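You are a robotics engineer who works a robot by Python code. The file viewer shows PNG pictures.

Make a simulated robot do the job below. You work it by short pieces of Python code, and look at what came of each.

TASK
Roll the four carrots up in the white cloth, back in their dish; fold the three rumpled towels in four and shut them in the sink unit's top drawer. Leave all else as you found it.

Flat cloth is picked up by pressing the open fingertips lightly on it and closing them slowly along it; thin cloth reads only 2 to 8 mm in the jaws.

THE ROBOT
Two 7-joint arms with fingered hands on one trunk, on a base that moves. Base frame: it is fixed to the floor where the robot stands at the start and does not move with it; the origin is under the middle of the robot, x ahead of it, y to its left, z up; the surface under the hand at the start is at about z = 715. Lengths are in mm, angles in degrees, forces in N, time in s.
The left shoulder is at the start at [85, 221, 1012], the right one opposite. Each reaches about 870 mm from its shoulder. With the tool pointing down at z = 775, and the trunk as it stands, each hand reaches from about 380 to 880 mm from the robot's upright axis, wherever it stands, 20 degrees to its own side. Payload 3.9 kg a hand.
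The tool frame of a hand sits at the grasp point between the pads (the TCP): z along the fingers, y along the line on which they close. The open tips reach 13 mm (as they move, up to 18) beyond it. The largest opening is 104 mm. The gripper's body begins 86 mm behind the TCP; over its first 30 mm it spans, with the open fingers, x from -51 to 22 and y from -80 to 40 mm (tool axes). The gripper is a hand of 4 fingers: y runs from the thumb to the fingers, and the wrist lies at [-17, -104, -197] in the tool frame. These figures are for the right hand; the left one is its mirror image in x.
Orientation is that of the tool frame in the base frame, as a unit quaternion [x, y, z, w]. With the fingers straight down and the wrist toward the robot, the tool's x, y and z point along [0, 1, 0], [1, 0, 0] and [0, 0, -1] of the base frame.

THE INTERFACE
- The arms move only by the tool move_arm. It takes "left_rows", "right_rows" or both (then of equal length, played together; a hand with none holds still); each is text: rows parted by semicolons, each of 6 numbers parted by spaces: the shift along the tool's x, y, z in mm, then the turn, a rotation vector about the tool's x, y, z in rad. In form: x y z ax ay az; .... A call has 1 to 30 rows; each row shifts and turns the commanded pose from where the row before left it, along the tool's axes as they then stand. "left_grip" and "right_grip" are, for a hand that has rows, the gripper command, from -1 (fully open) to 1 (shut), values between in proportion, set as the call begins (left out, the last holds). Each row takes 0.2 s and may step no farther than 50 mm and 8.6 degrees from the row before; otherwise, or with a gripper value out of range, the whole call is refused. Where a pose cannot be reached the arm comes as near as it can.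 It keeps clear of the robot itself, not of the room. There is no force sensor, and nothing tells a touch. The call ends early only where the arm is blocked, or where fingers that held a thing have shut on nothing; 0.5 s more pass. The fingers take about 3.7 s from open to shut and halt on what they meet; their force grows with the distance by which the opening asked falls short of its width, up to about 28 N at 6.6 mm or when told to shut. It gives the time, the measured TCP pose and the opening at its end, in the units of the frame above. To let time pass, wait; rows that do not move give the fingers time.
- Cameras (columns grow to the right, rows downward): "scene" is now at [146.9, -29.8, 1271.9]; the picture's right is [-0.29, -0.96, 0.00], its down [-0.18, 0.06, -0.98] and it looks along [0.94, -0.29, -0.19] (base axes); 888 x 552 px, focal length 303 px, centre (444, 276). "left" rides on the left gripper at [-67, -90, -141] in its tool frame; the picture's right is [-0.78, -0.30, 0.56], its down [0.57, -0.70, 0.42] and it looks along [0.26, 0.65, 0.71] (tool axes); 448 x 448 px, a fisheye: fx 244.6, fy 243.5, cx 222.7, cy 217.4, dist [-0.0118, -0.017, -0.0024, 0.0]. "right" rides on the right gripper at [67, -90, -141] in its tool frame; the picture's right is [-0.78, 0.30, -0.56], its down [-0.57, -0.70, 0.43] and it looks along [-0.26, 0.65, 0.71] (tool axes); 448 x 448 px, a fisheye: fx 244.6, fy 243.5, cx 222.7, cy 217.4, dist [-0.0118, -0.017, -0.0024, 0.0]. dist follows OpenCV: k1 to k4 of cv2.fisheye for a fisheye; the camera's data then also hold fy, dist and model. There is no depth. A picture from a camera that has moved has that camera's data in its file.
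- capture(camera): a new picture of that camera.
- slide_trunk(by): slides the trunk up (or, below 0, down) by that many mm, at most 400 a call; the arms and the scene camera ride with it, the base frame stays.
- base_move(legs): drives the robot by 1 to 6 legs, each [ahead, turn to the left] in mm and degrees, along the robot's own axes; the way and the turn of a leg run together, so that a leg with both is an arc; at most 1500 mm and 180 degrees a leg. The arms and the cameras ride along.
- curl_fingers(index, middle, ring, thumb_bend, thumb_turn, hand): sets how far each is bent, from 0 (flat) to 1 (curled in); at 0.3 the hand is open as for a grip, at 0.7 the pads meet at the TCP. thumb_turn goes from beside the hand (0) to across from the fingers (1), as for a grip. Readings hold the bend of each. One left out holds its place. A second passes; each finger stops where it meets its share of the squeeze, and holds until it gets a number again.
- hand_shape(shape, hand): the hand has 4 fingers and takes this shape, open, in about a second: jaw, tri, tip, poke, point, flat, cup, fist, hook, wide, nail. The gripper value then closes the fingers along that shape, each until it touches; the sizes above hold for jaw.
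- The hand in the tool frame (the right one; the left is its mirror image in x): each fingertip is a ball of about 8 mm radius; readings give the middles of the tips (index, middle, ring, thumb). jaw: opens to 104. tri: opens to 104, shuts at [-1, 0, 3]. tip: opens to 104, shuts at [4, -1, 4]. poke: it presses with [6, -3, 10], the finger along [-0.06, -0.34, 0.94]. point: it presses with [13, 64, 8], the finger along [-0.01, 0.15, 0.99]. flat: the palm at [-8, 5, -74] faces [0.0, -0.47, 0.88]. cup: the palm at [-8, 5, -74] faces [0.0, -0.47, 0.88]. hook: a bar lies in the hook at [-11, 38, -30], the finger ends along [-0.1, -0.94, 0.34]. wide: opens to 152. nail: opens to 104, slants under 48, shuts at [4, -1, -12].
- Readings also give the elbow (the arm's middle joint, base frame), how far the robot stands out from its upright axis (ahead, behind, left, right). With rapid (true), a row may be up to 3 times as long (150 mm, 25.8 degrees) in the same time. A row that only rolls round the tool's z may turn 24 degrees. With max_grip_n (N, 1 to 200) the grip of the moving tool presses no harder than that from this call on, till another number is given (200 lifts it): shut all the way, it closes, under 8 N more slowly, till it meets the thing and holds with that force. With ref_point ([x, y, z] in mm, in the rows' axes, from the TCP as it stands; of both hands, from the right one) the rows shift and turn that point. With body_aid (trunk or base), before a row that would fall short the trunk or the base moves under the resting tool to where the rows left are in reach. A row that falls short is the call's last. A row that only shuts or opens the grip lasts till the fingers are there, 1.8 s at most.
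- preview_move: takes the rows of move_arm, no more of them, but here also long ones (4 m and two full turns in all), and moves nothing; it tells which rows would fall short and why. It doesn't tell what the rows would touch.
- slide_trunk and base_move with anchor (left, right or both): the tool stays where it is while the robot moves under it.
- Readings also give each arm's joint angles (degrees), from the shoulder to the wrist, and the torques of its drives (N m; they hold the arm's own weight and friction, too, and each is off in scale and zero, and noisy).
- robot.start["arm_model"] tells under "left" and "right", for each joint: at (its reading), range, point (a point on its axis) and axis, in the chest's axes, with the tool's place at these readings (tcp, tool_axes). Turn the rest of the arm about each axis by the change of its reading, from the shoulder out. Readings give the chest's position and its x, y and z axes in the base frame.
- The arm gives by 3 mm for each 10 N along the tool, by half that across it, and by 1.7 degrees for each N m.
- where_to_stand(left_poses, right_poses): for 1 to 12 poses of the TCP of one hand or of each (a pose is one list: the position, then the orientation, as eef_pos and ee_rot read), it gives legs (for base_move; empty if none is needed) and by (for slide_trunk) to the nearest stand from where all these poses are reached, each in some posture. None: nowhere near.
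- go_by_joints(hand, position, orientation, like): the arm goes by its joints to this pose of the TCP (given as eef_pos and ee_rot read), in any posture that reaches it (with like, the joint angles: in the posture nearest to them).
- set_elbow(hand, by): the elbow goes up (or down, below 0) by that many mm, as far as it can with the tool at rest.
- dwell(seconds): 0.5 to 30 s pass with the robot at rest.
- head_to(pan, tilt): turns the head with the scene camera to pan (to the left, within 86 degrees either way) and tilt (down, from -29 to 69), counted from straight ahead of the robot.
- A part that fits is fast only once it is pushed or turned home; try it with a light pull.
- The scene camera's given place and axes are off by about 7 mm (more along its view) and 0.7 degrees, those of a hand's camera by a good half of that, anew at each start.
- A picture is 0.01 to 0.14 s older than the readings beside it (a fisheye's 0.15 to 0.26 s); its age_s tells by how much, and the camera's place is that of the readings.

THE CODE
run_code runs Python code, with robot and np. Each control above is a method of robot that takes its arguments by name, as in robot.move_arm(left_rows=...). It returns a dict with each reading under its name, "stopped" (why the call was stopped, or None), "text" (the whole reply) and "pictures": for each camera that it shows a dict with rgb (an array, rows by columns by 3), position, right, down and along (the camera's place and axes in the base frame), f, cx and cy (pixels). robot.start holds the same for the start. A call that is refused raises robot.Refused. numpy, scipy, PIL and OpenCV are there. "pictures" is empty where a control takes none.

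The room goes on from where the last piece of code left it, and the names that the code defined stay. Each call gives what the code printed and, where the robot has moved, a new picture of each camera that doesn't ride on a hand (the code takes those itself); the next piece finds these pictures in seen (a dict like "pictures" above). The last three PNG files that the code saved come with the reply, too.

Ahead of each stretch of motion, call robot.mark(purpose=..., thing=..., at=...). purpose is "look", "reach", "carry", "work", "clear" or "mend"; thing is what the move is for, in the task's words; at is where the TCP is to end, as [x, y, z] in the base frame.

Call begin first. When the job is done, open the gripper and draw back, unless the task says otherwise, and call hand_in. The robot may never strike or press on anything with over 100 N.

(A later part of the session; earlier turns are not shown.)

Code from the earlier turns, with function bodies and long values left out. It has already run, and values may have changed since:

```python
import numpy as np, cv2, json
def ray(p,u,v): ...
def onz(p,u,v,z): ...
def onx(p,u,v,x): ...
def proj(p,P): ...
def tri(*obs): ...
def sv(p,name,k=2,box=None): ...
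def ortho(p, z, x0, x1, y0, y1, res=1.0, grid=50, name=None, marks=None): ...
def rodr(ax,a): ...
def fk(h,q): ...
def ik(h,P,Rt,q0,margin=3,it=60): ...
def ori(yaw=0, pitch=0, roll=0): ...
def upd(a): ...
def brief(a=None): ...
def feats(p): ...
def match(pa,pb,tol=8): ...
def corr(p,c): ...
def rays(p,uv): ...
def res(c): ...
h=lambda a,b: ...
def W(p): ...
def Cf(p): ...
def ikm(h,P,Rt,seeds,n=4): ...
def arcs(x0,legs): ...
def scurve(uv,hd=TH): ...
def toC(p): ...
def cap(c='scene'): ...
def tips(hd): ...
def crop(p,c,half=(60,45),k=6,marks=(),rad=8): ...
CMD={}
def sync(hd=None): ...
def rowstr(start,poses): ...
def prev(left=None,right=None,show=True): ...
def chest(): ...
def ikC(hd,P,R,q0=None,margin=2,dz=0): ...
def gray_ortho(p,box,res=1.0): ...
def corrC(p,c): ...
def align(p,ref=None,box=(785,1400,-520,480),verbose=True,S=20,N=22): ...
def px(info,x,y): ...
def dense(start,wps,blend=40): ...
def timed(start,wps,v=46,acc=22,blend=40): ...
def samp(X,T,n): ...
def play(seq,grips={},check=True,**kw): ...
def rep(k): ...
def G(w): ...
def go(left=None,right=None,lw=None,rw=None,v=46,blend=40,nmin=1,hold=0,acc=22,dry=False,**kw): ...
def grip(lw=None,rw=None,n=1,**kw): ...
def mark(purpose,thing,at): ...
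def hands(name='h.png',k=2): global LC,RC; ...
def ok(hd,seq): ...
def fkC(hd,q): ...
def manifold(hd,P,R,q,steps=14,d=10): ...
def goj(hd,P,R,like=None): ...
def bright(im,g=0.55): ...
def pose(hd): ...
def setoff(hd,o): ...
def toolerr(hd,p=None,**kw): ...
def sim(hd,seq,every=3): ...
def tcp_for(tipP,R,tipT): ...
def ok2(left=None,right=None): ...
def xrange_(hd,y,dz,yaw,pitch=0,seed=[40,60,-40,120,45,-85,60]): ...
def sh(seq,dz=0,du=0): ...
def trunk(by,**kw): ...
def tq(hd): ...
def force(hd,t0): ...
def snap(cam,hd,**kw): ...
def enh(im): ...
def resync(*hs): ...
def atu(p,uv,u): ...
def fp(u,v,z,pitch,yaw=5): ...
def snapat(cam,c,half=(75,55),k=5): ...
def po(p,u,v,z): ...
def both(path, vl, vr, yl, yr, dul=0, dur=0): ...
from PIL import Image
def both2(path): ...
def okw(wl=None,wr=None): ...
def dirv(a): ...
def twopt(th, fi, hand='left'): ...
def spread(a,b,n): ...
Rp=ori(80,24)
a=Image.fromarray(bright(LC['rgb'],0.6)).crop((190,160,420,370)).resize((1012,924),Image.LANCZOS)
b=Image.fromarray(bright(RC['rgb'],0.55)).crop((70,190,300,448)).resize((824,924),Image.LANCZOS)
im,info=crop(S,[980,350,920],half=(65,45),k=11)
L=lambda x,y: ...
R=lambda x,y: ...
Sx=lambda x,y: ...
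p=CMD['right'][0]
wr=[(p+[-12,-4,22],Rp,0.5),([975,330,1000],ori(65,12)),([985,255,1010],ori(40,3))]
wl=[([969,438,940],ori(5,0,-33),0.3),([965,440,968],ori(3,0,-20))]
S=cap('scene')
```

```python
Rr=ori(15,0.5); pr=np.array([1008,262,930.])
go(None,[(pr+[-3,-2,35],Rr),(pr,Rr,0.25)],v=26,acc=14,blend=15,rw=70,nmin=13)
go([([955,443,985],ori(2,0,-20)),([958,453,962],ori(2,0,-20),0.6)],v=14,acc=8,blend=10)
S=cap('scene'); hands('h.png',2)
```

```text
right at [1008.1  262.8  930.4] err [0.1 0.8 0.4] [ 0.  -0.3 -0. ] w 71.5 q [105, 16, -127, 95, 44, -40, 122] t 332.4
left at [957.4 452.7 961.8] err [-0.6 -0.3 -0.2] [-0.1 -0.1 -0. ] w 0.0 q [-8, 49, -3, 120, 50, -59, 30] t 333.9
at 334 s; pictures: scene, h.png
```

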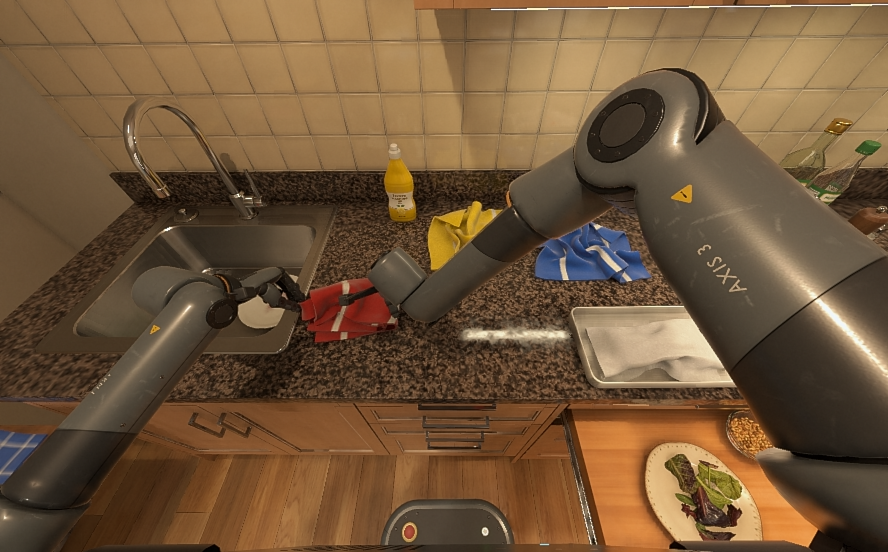

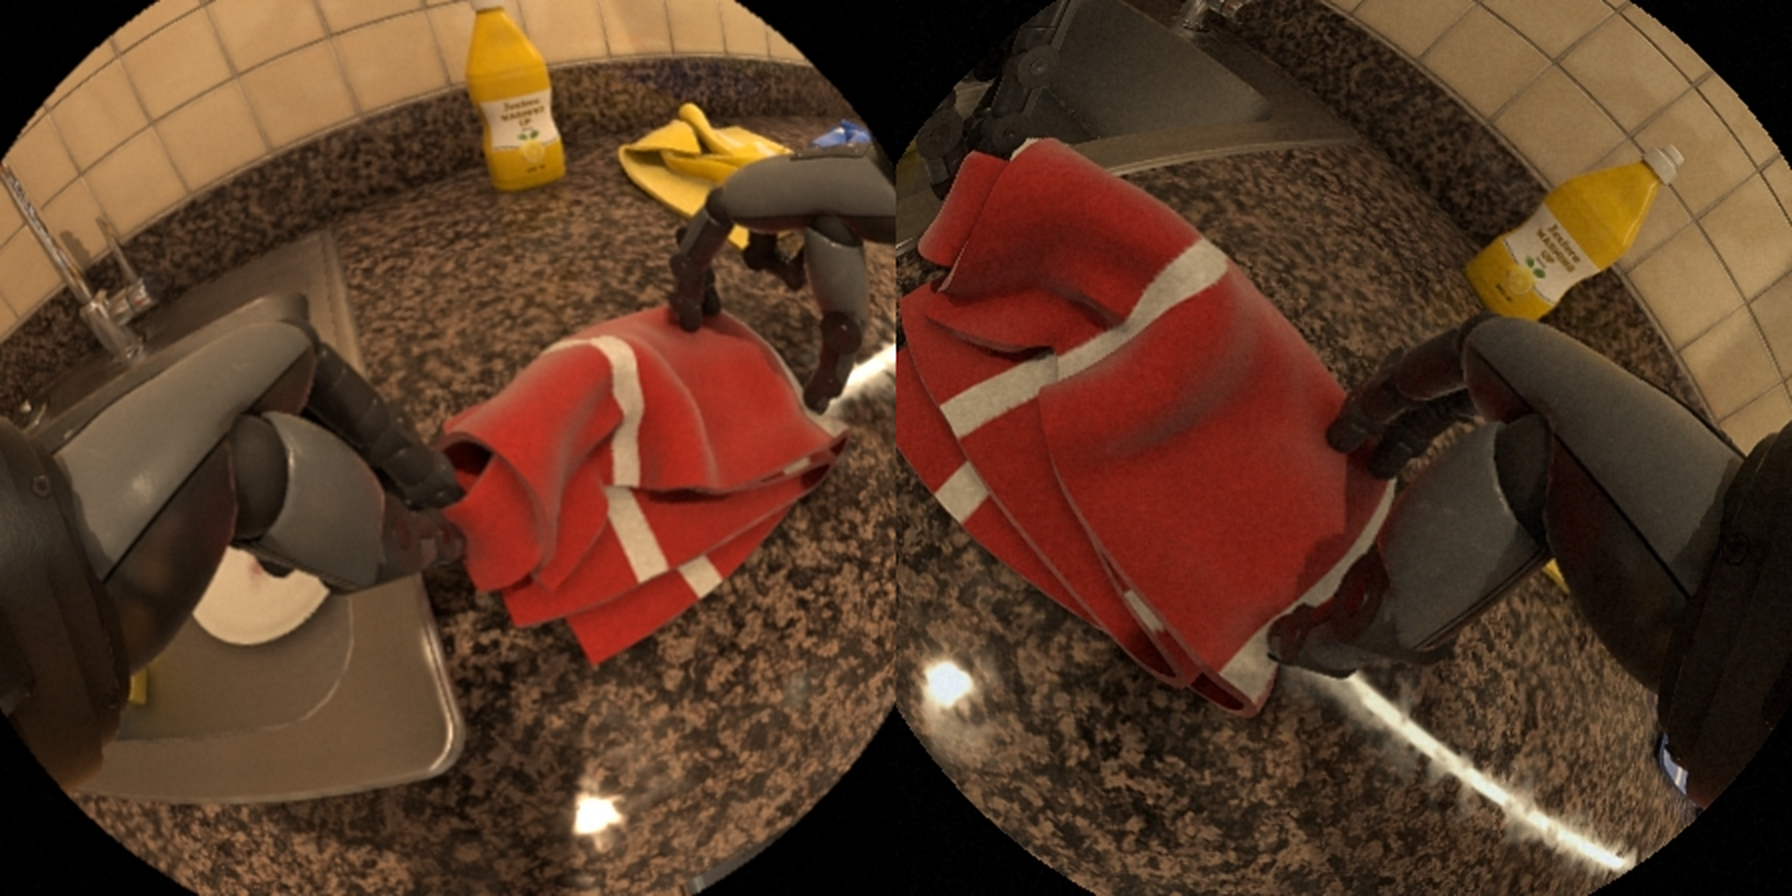

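```python
p=CMD['left'][0]; Rl=ori(2,0,-20)
play({'left':[(p+[0.5*i,0.5*i,-1.2*i],Rl) for i in range(1,6)]},{'left':G(44)},check=False)
go([([958,475,975],Rl,0.6),([955,470,1005],ori(-60,5,0))],v=34,acc=16,blend=15)
S=cap('scene'); hands('h.png',2)
dl,LA=toolerr('left',LC,box=(785,1400,-200,900))
a=bright(ortho(LA,918,860,1100,200,500,res=0.3,grid=25),0.7); b=bright(ortho(S,918,860,1100,200,500,res=0.3,grid=25),0.7)
Image.fromarray(np.hstack([a,b])).save('a.png')
```

```text
left at [959.3 455.9 955.9] err [-1.2  0.4 -0.1] [-0.1 -0.1 -0. ] w 43.1 q [-8, 49, -3, 119, 50, -58, 30] t 335.5
left at [ 954.6  470.  1004.9] err [-0.4  0.  -0.1] [-0.3  0.  -0.1] w 43.1 q [5, 60, 0, 109, 91, -72, -43] t 338.7
n 45 med 0.1 c [-0.    0.43 -0.36 -7.84  2.68 -2.64]
left camera says TCP shift [-9.2  2.  -3.5] OFF [-9.3  0.8 -2.5]
at 339 s; pictures: scene, h.png, a.png
```

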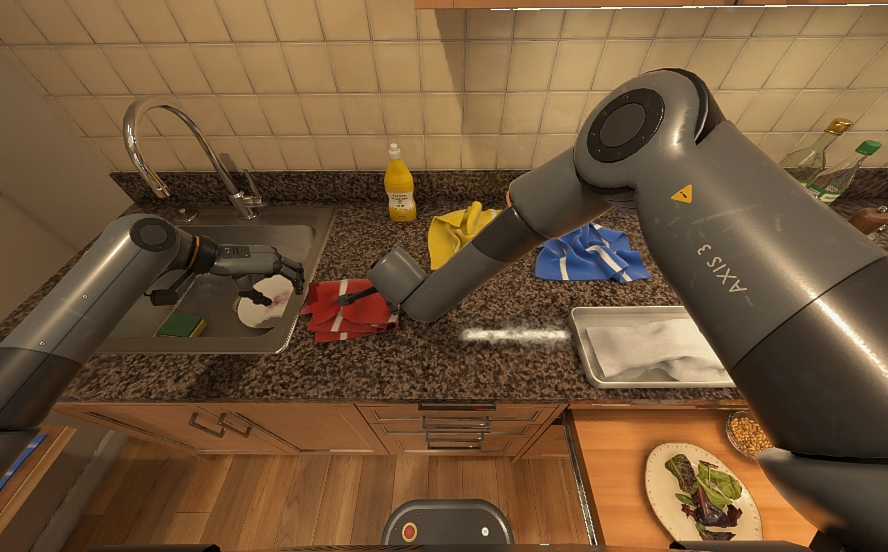

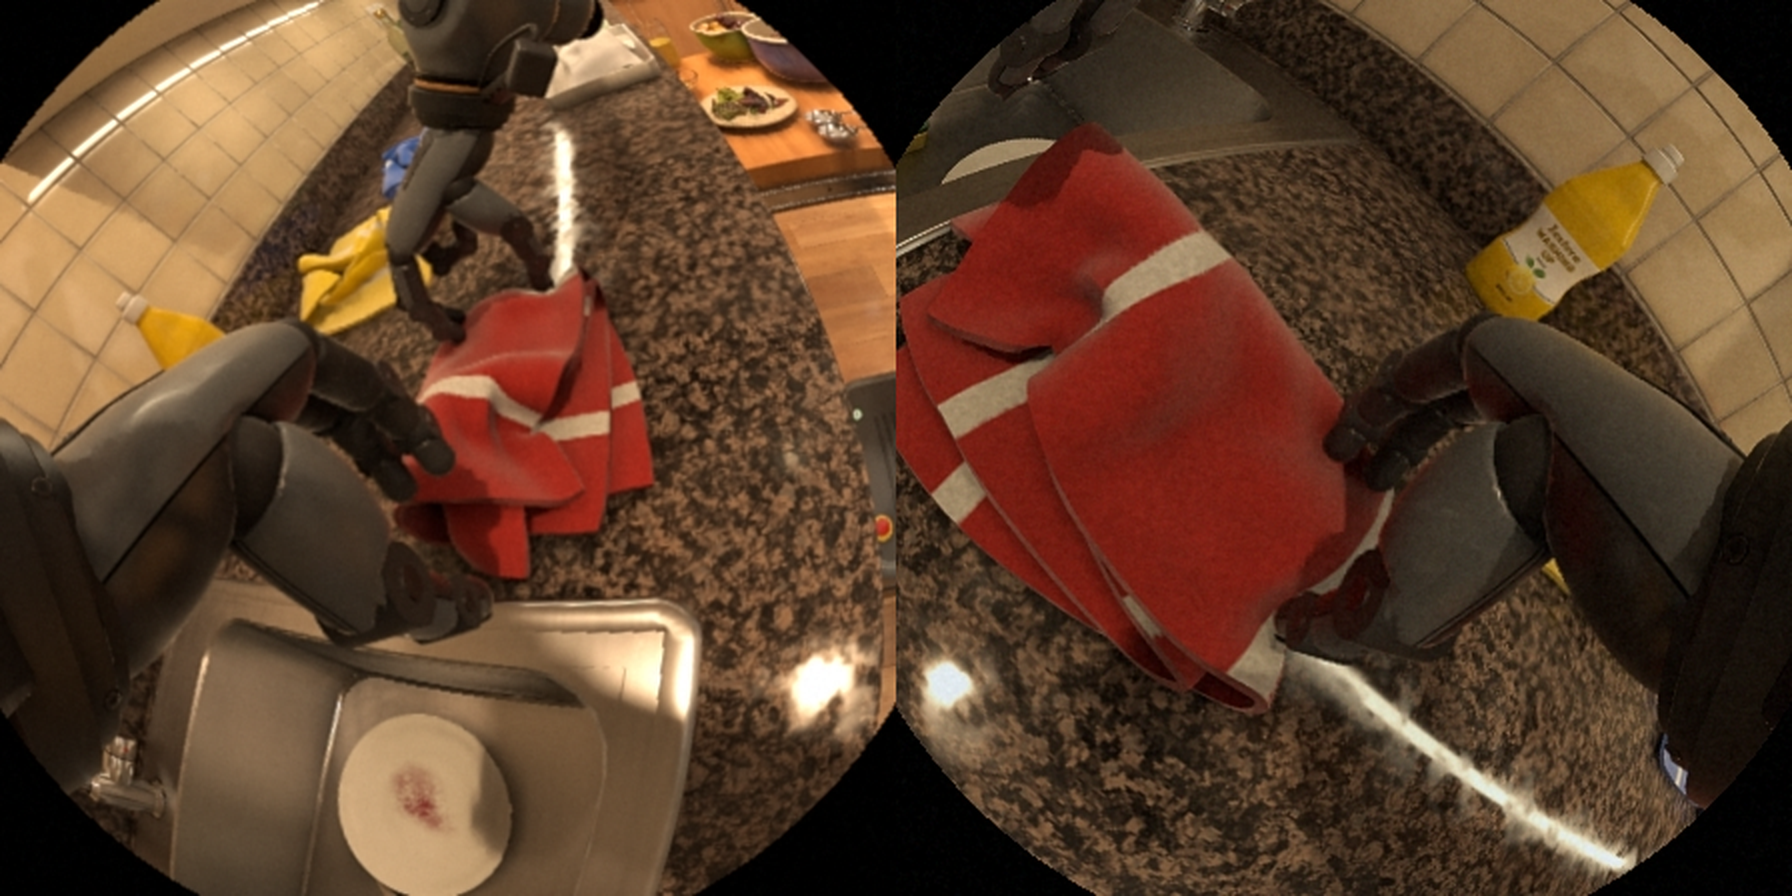

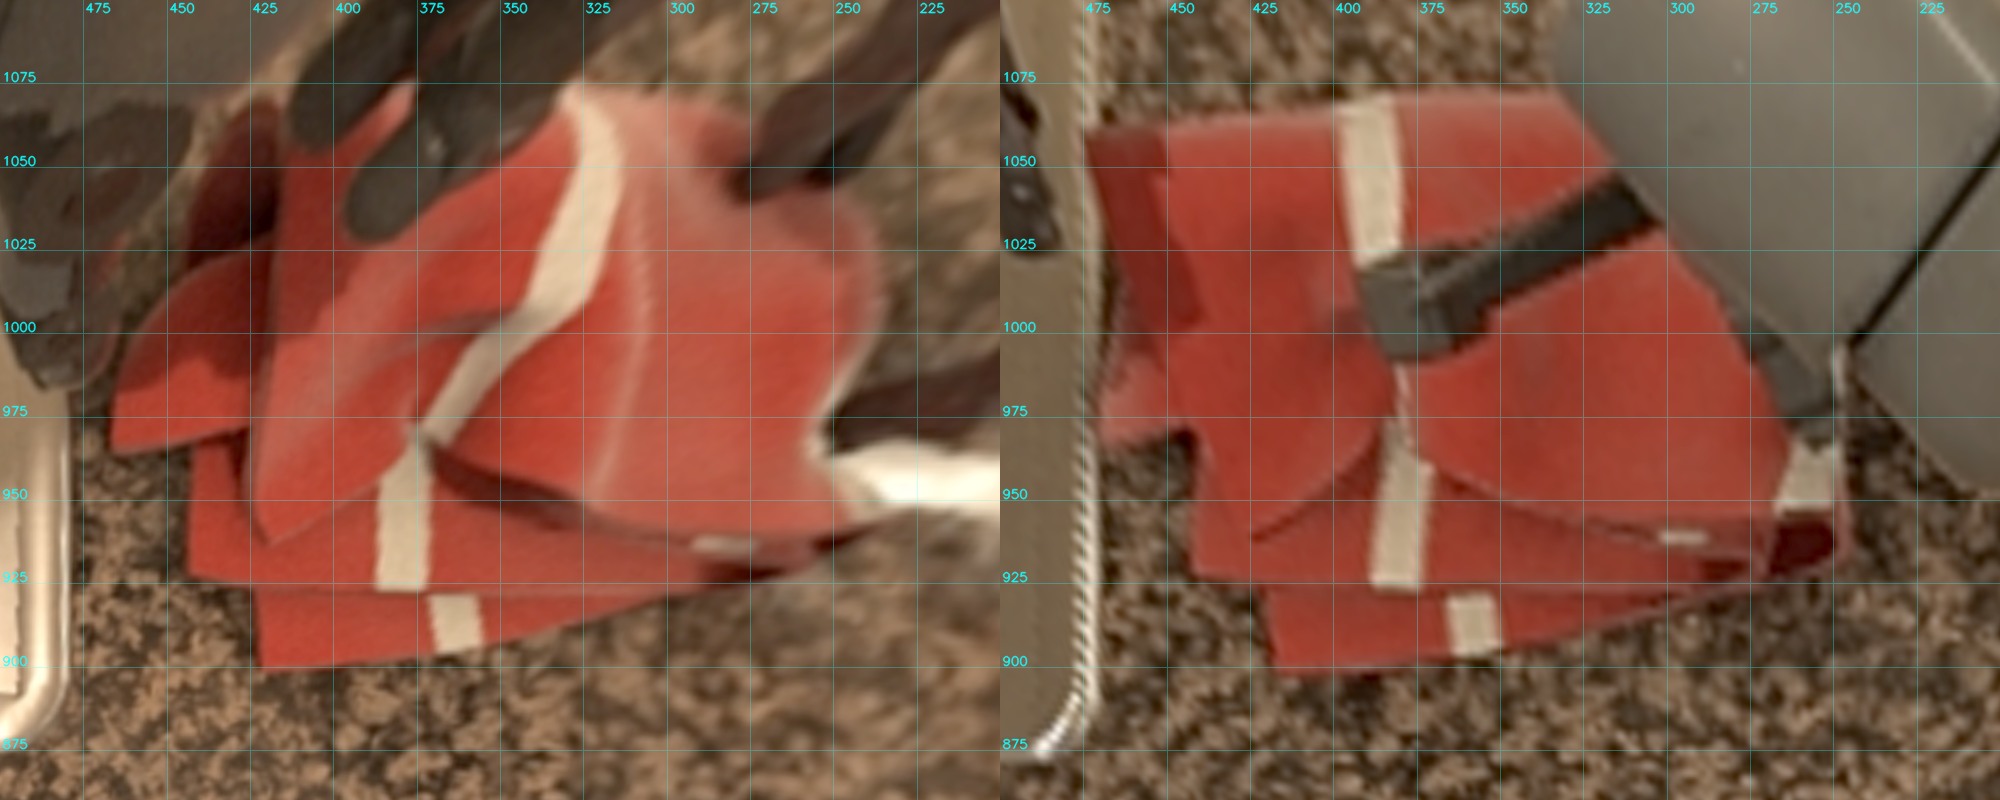

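```python
setoff('left',(-9.2,1.2,-2.9))
P0,R0,w0=twopt([972,459,918.3],[1034,453,919.5]); print(P0,w0)
mark('mend','red towel',P0)
wl=[(P0+[-6,4,45],R0),(P0+[0,0,22],R0,0.6),(P0,R0,0.22)]
wr=[([1005,255,975],Rr,0.8),([960,60,1050],ori(45,5)),([930,-170,1060],ori(70,0))]
seq=go(wl,wr,dry=True,v=46,acc=20,blend=20); sim('right',seq['right'],4)
go(wl,wr,v=46,acc=20,blend=20,lw=w0)
print(tips('left').round(1)); hands('h.png',2)
```

```text
[1003.50464394  455.95116349  922.31510607] 45.60120384069637
13 rows: ['every row is in reach', 'left fingertips at the last pose, as now bent (base frame): [[1079.0, 341.0, 922.0], [1083.0, 361.0, 922.0], [1048.0, 387.0, 979.0], [1021.0, 361.0, 921.0]]']
right [1007.  260.  942.] [ 107   17 -127   97   45  -40  122] 0.3 elb [ 828.  -32. 1377.]
right [ 977.  134. 1021.] [ 114   51 -135  122   18  -26  113] 0.1 elb [ 785. -188. 1444.]
right [ 947.  -38. 1054.] [ 115   88 -142  117  -33   18  118] 0.2 elb [ 658. -323. 1425.]
right [ 930. -170. 1060.] [ 110  102 -139  104  -31   46   91] 0.3 elb [ 601. -351. 1400.]
left at [1003.   455.8  924.4] err [-0.5 -0.1  2.1] [ 0.1 -0.1  0.1] w 45.6 q [4, 47, -17, 111, 30, -60, 25] t 342.2
right at [ 930.  -168.9 1060.2] err [-0.   1.1  0.2] [ 0.1 -0.1  0.2] w 71.7 q [107, 104, -120, 118, 135, -46, -61] t 342.2
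[[1033.4  443.1  921.3]
 [1034.1  463.8  921.4]
 [ 996.6  486.8  978.2]
 [ 971.3  458.6  920. ]]
at 342 s; pictures: scene, h.png
```

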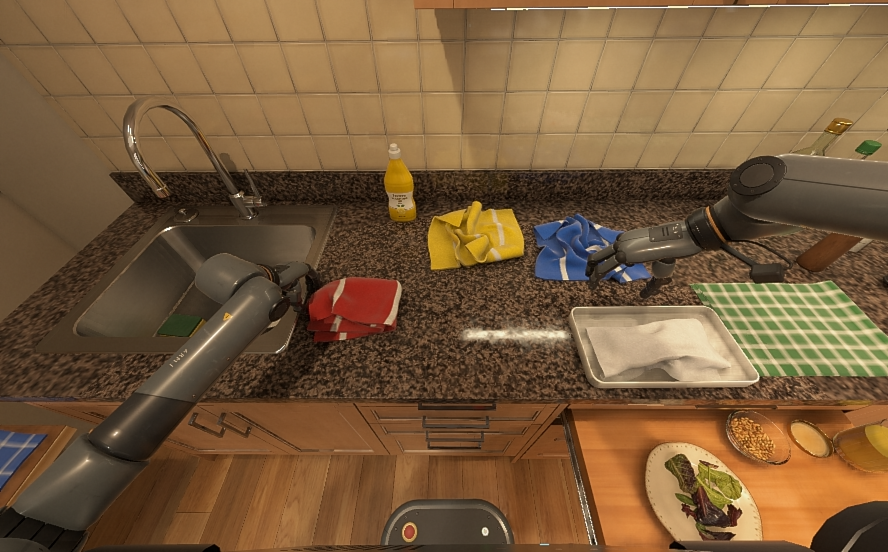

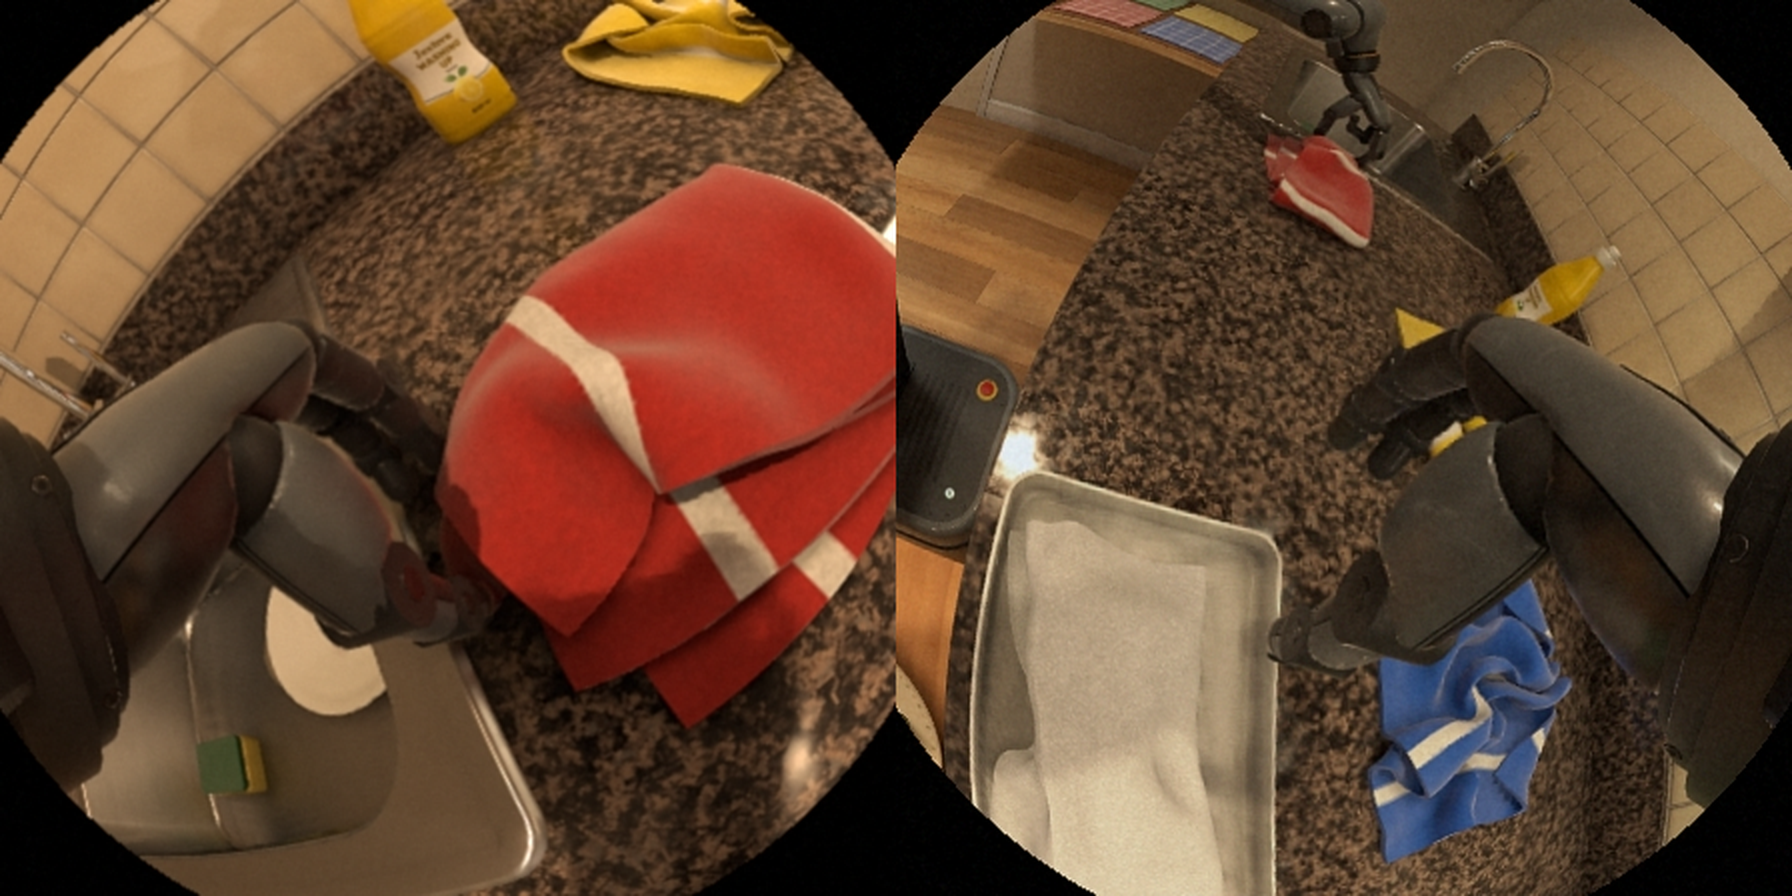

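```python
P0[2]-=1.2
play({'left':[(P0,R0)]*11},{'left':G(0)},check=False,max_grip_n=7)
go([(P0+[-4,-12,55],R0)],v=14,acc=7,lw=0,max_grip_n=200)
hands('h.png',2)
```

```text
left at [1002.7  455.4  924.4] err [-0.8 -0.6  3.3] [-0.  -0.1  0.1] w 0.0 q [4, 47, -17, 111, 30, -60, 25] t 344.9
left at [999.  443.4 976.4] err [-0.5 -0.6  0.3] [-0.1  0.   0.2] w 0.0 q [5, 49, -14, 118, 33, -68, 28] t 346.5
at 347 s; pictures: scene, h.png
```

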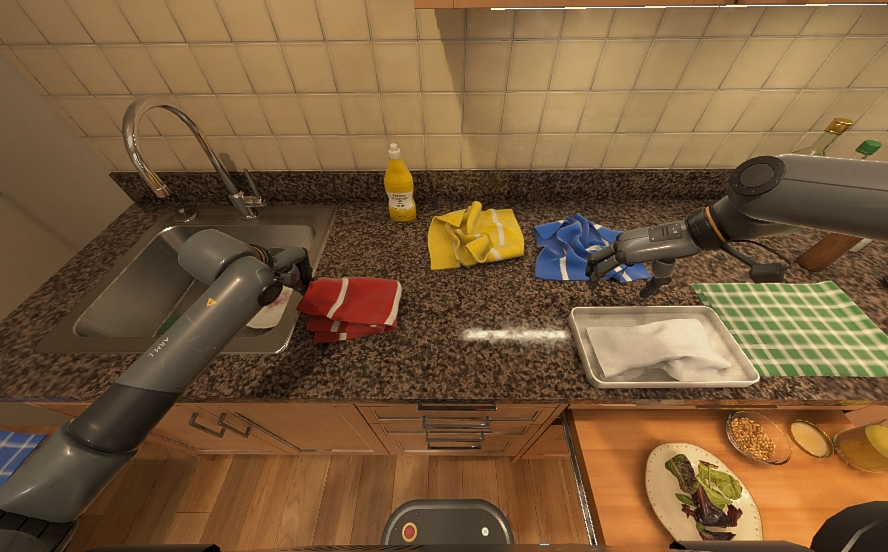

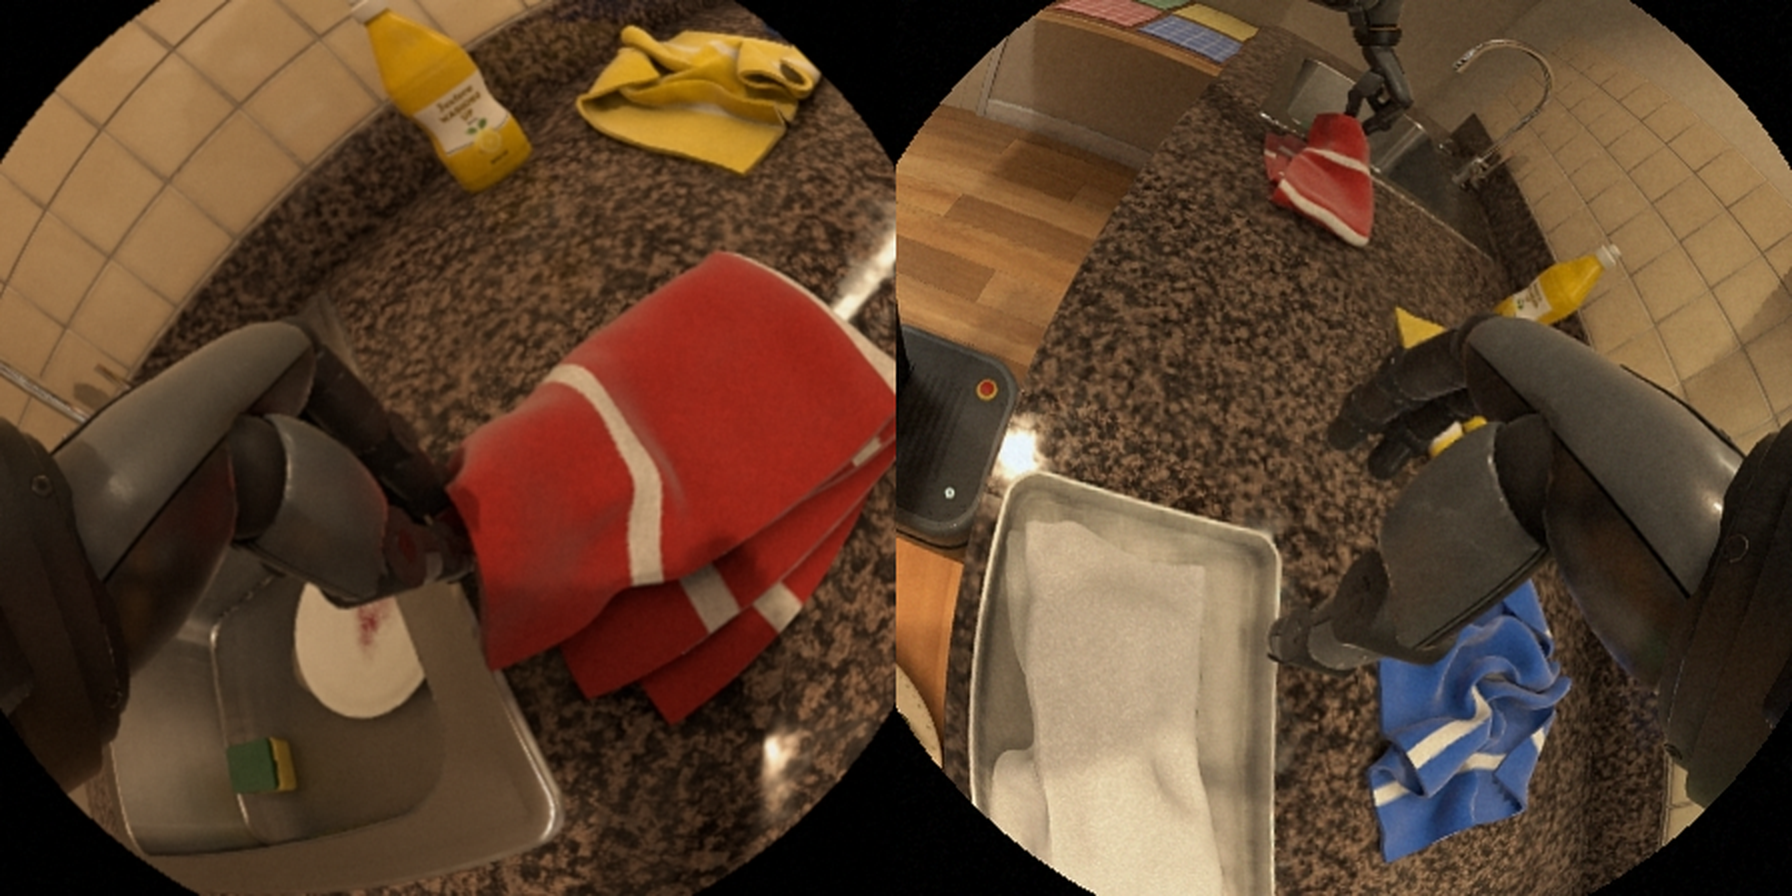

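```python
wl=[([992,375,1070],ori(-10,0,5)),([978,250,1108],ori(-20,0,12)),([968,120,1055],ori(-28,0,20)),([962,25,975],ori(-30,0,25),0.7)]
seq=go(wl,dry=True,v=40,acc=16); sim('left',seq['left'],4)
go(wl,v=40,acc=16)
S=cap('scene'); hands('h.png',2)
```

```text
16 rows: ['every row is in reach', 'left fingertips at the last pose, as now bent (base frame): [[969.0, -75.0, 971.0], [976.0, -61.0, 979.0], [964.0, -66.0, 1049.0], [959.0, -60.0, 975.0]]']
left [999. 438. 985.] [  6  49 -15 119  33 -69  28] 0.2 elb [ 578.  574. 1103.]
left [ 988.  336. 1082.] [ 24  48 -25 129  33 -90  34] 0.0 elb [ 658.  558. 1124.]
left [ 973.  184. 1081.] [ 43  34 -50 124  22 -97  40] 0.0 elb [ 740.  480. 1131.]
left [ 965.   74. 1016.] [ 50  19 -67 107  11 -94  45] 0.0 elb [ 766.  399. 1125.]
left [962.  25. 975.] [ 52  11 -73  95   8 -90  48] 0.2 elb [ 767.  354. 1122.]
left at [961.9  24.6 975. ] err [-0.1 -0.4  0. ] [-0.2  0.1 -0. ] w 0.0 q [51, 11, -73, 95, 8, -90, 48] t 350.2
at 350 s; pictures: scene, h.png
```

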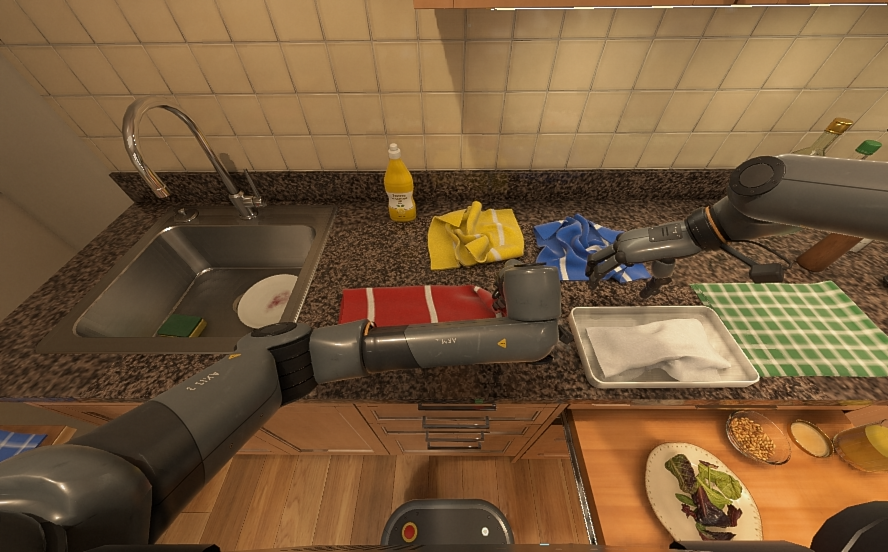

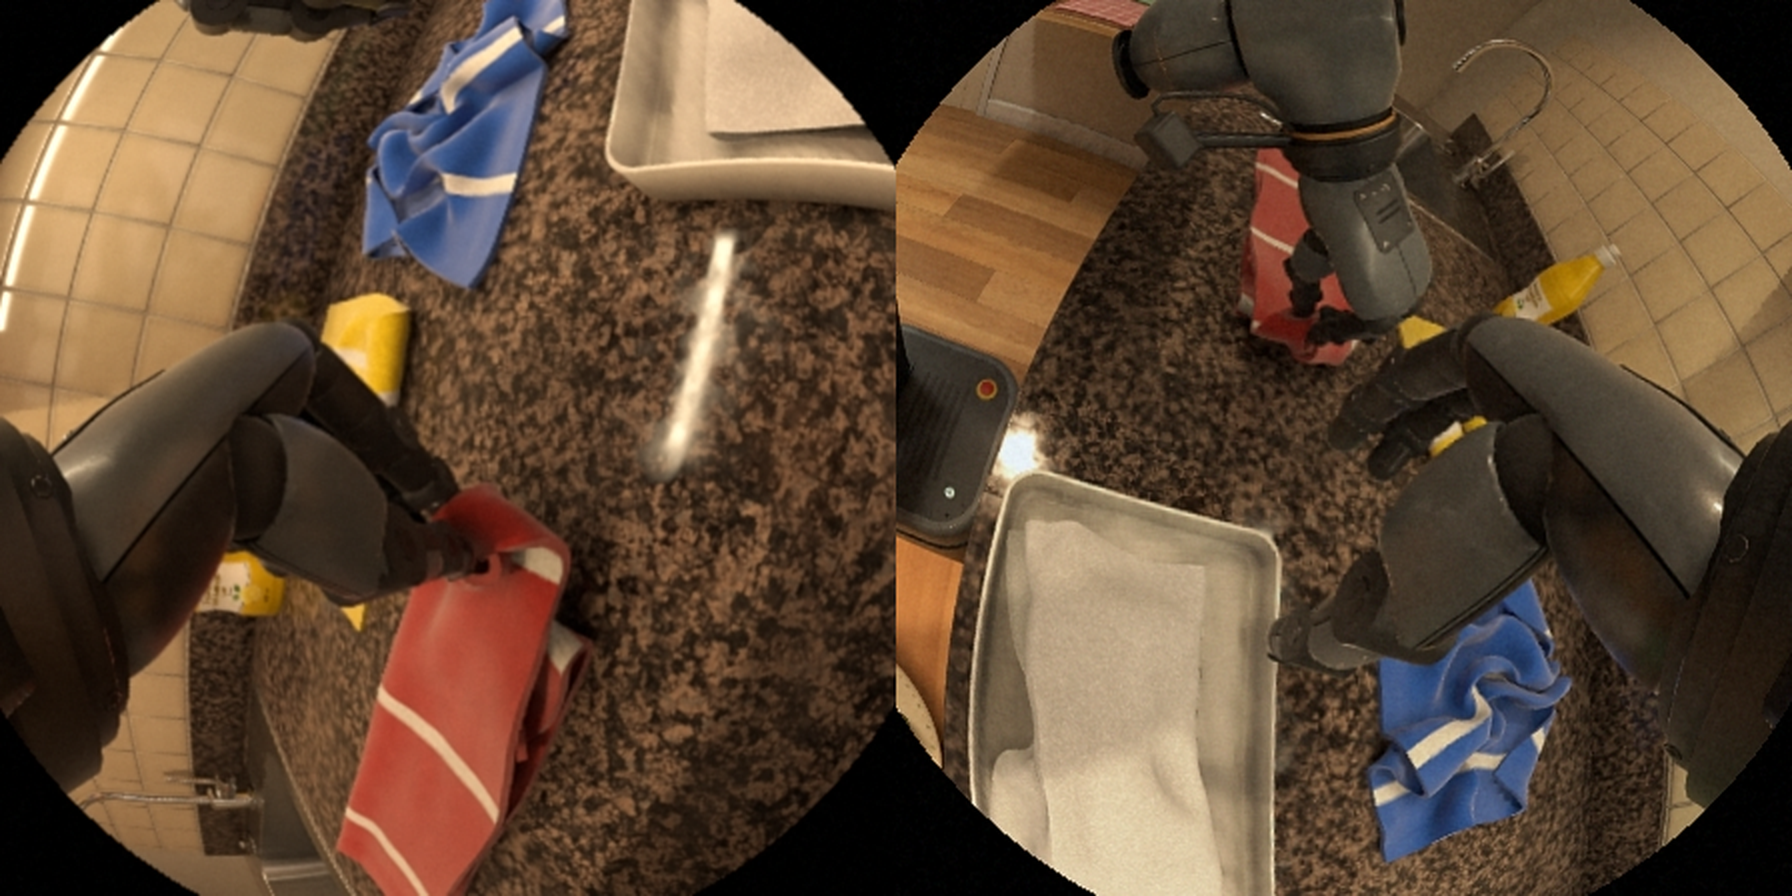

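```python
p=CMD['left'][0]; Rl=ori(-30,0,25); pr_,Rr=CMD['right']
rl=[(p+[0,-45*s,-22*s],Rl) for s in (0.02,0.08,0.22,0.45,0.7,0.9,1)]; rr=[(pr_+[0,-50*s,0],Rr) for s in (0.05,0.2,0.45,0.7,0.9,1,1)]
play({'left':rl,'right':rr},{'left':G(46)})
wl=[([958,-18,1000],ori(-32,0,22),0.8),([950,150,1040],ori(-55,0,8)),([935,345,990],ori(-80,0))]
go(wl,v=46,acc=20,blend=30)
S=cap('scene'); hands('h.png',2)
ortho(S,913,780,1200,-140,500,res=0.5,grid=50,name='o.png');
```

```text
left at [960.8 -20.  952.9] err [-1.2 -0.  -0.1] [ 0.1 -0.2 -0. ] w 45.9 q [53, 2, -76, 84, 7, -87, 50] t 352.1
right at [ 930.7 -219.6 1059.2] err [ 0.7  0.4 -0.8] [ 0.2 -0.   0.2] w 71.7 q [105, 106, -119, 111, 139, -51, -70] t 352.1
left at [934.1 344.5 989.7] err [-0.9 -0.5 -0.3] [-0.1 -0.1 -0.1] w 45.9 q [22, 66, -27, 117, 93, -68, -43] t 355.0
at 355 s; pictures: scene, h.png, o.png
```

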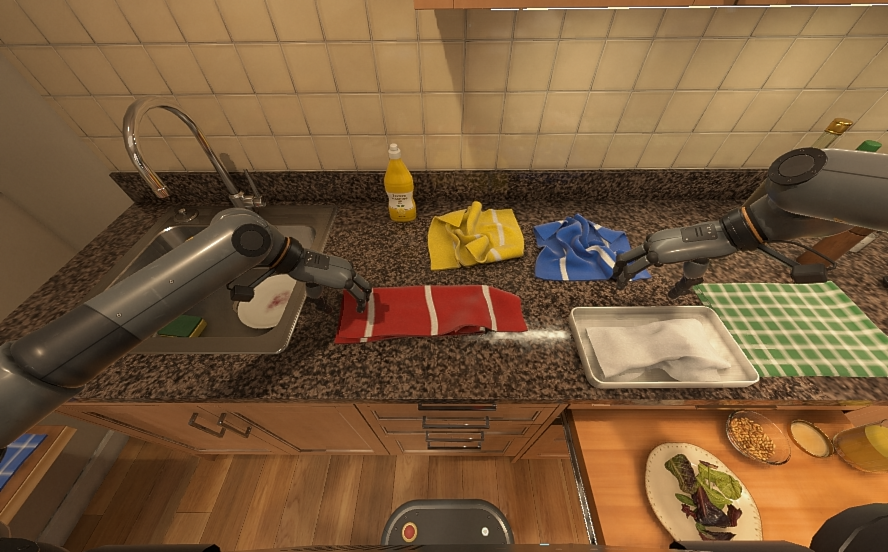

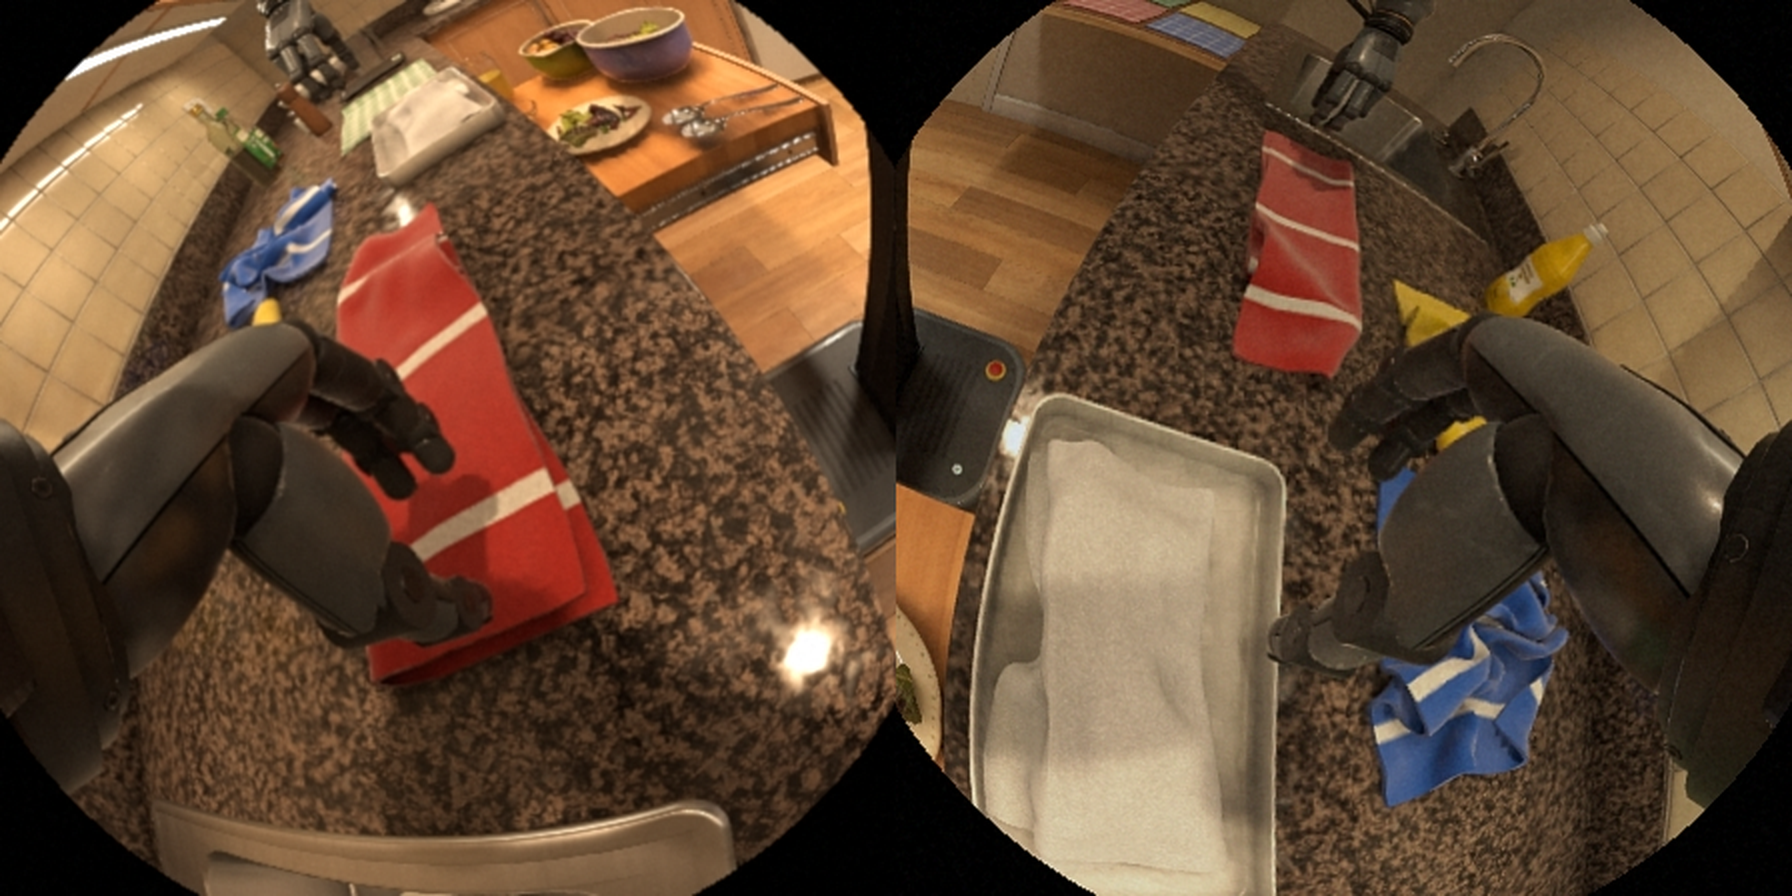

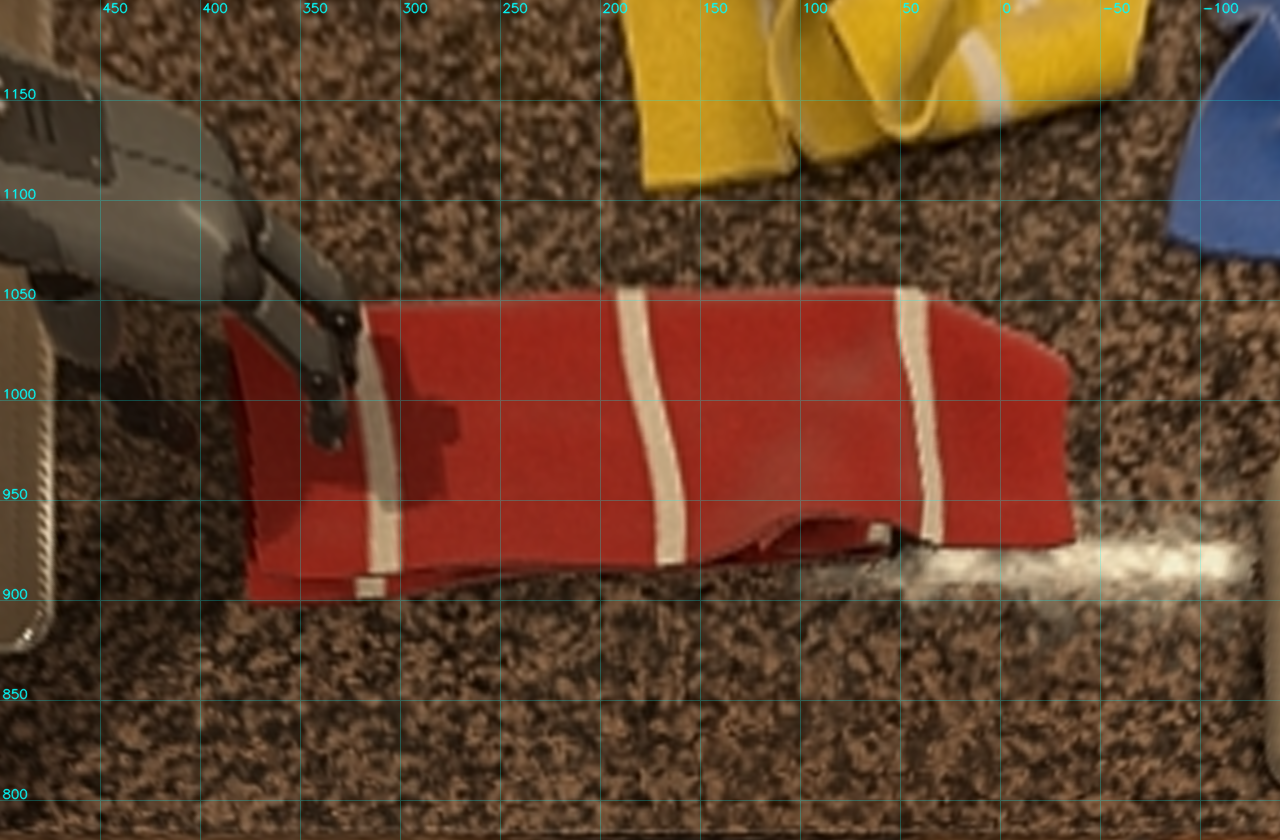

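```python
PL,RL,wl_=twopt([934,388,921.6],[934,320,922.2]); PR,RR,wr_=twopt([946,-47,916.5],[947,15,919.3])
print(PL,wl_,PR,wr_)
mark('mend','red towel',PL)
wl=[(PL+[0,0,25],RL)]; wr=[([940,-90,1020],ori(80,0)),(PR+[0,0,30],RR)]
seq=go(wl,wr,dry=True,v=44,acc=20,blend=25); sim('right',seq['right'],4)
go(wl,wr,v=44,acc=20,blend=25,lw=wl_,rw=wr_)
hands('h.png',2)
dl,LA=toolerr('left',LC,box=(785,1400,-200,900)); dr,RA=toolerr('right',RC)
a=bright(ortho(LA,915,870,1070,230,430,res=0.25,grid=25),0.7); b=bright(ortho(RA,913,870,1070,-70,130,res=0.25,grid=25),0.7)
Image.fromarray(np.hstack([a,b])).save('a.png')
```

```text
[934.         353.45507636 925.30926066] 51.30264700730406 [946.50674737 -15.58166297 921.3270904 ] 45.371249383269216
8 rows: ['every row is in reach', 'left fingertips at the last pose, as now bent (base frame): [[959.0, 230.0, 950.0], [980.0, 228.0, 950.0], [1002.0, 265.0, 1007.0], [975.0, 292.0, 950.0]]']
right [ 931. -209. 1057.] [ 105  105 -119  112  139  -50  -69] 0.2 elb [ 591. -353. 1400.]
right [ 941.  -73. 1004.] [ 100   84 -117  116  140  -36  -67] 0.1 elb [ 687. -319. 1403.]
right [947. -16. 951.] [  90   72 -112  109  143  -32  -75] 0.3 elb [ 741. -289. 1370.]
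left at [933.2 353.2 950.1] err [-0.8 -0.2 -0.2] [ 0.  -0.  -0.1] w 50.8 q [23, 62, -30, 109, 96, -72, -58] t 357.0
right at [946.9 -14.7 950.9] err [ 0.4  0.9 -0.4] [ 0.1 -0.1 -0.1] w 45.4 q [89, 72, -110, 109, 142, -32, -74] t 357.0
n 93 med 0.09 c [-0.22  0.49 -0.24 -6.74  4.72 -1.74]
left camera says TCP shift [-8.4  3.9 -2. ] OFF [-9.2  1.2 -2.9]
n 82 med 0.11 c [-0.06 -0.96 -0.16  5.2   5.16 -1.08]
right camera says TCP shift [ 7.8  4.8 -0. ] OFF [4.  3.3 0.2]
at 357 s; pictures: scene, h.png, a.png
```

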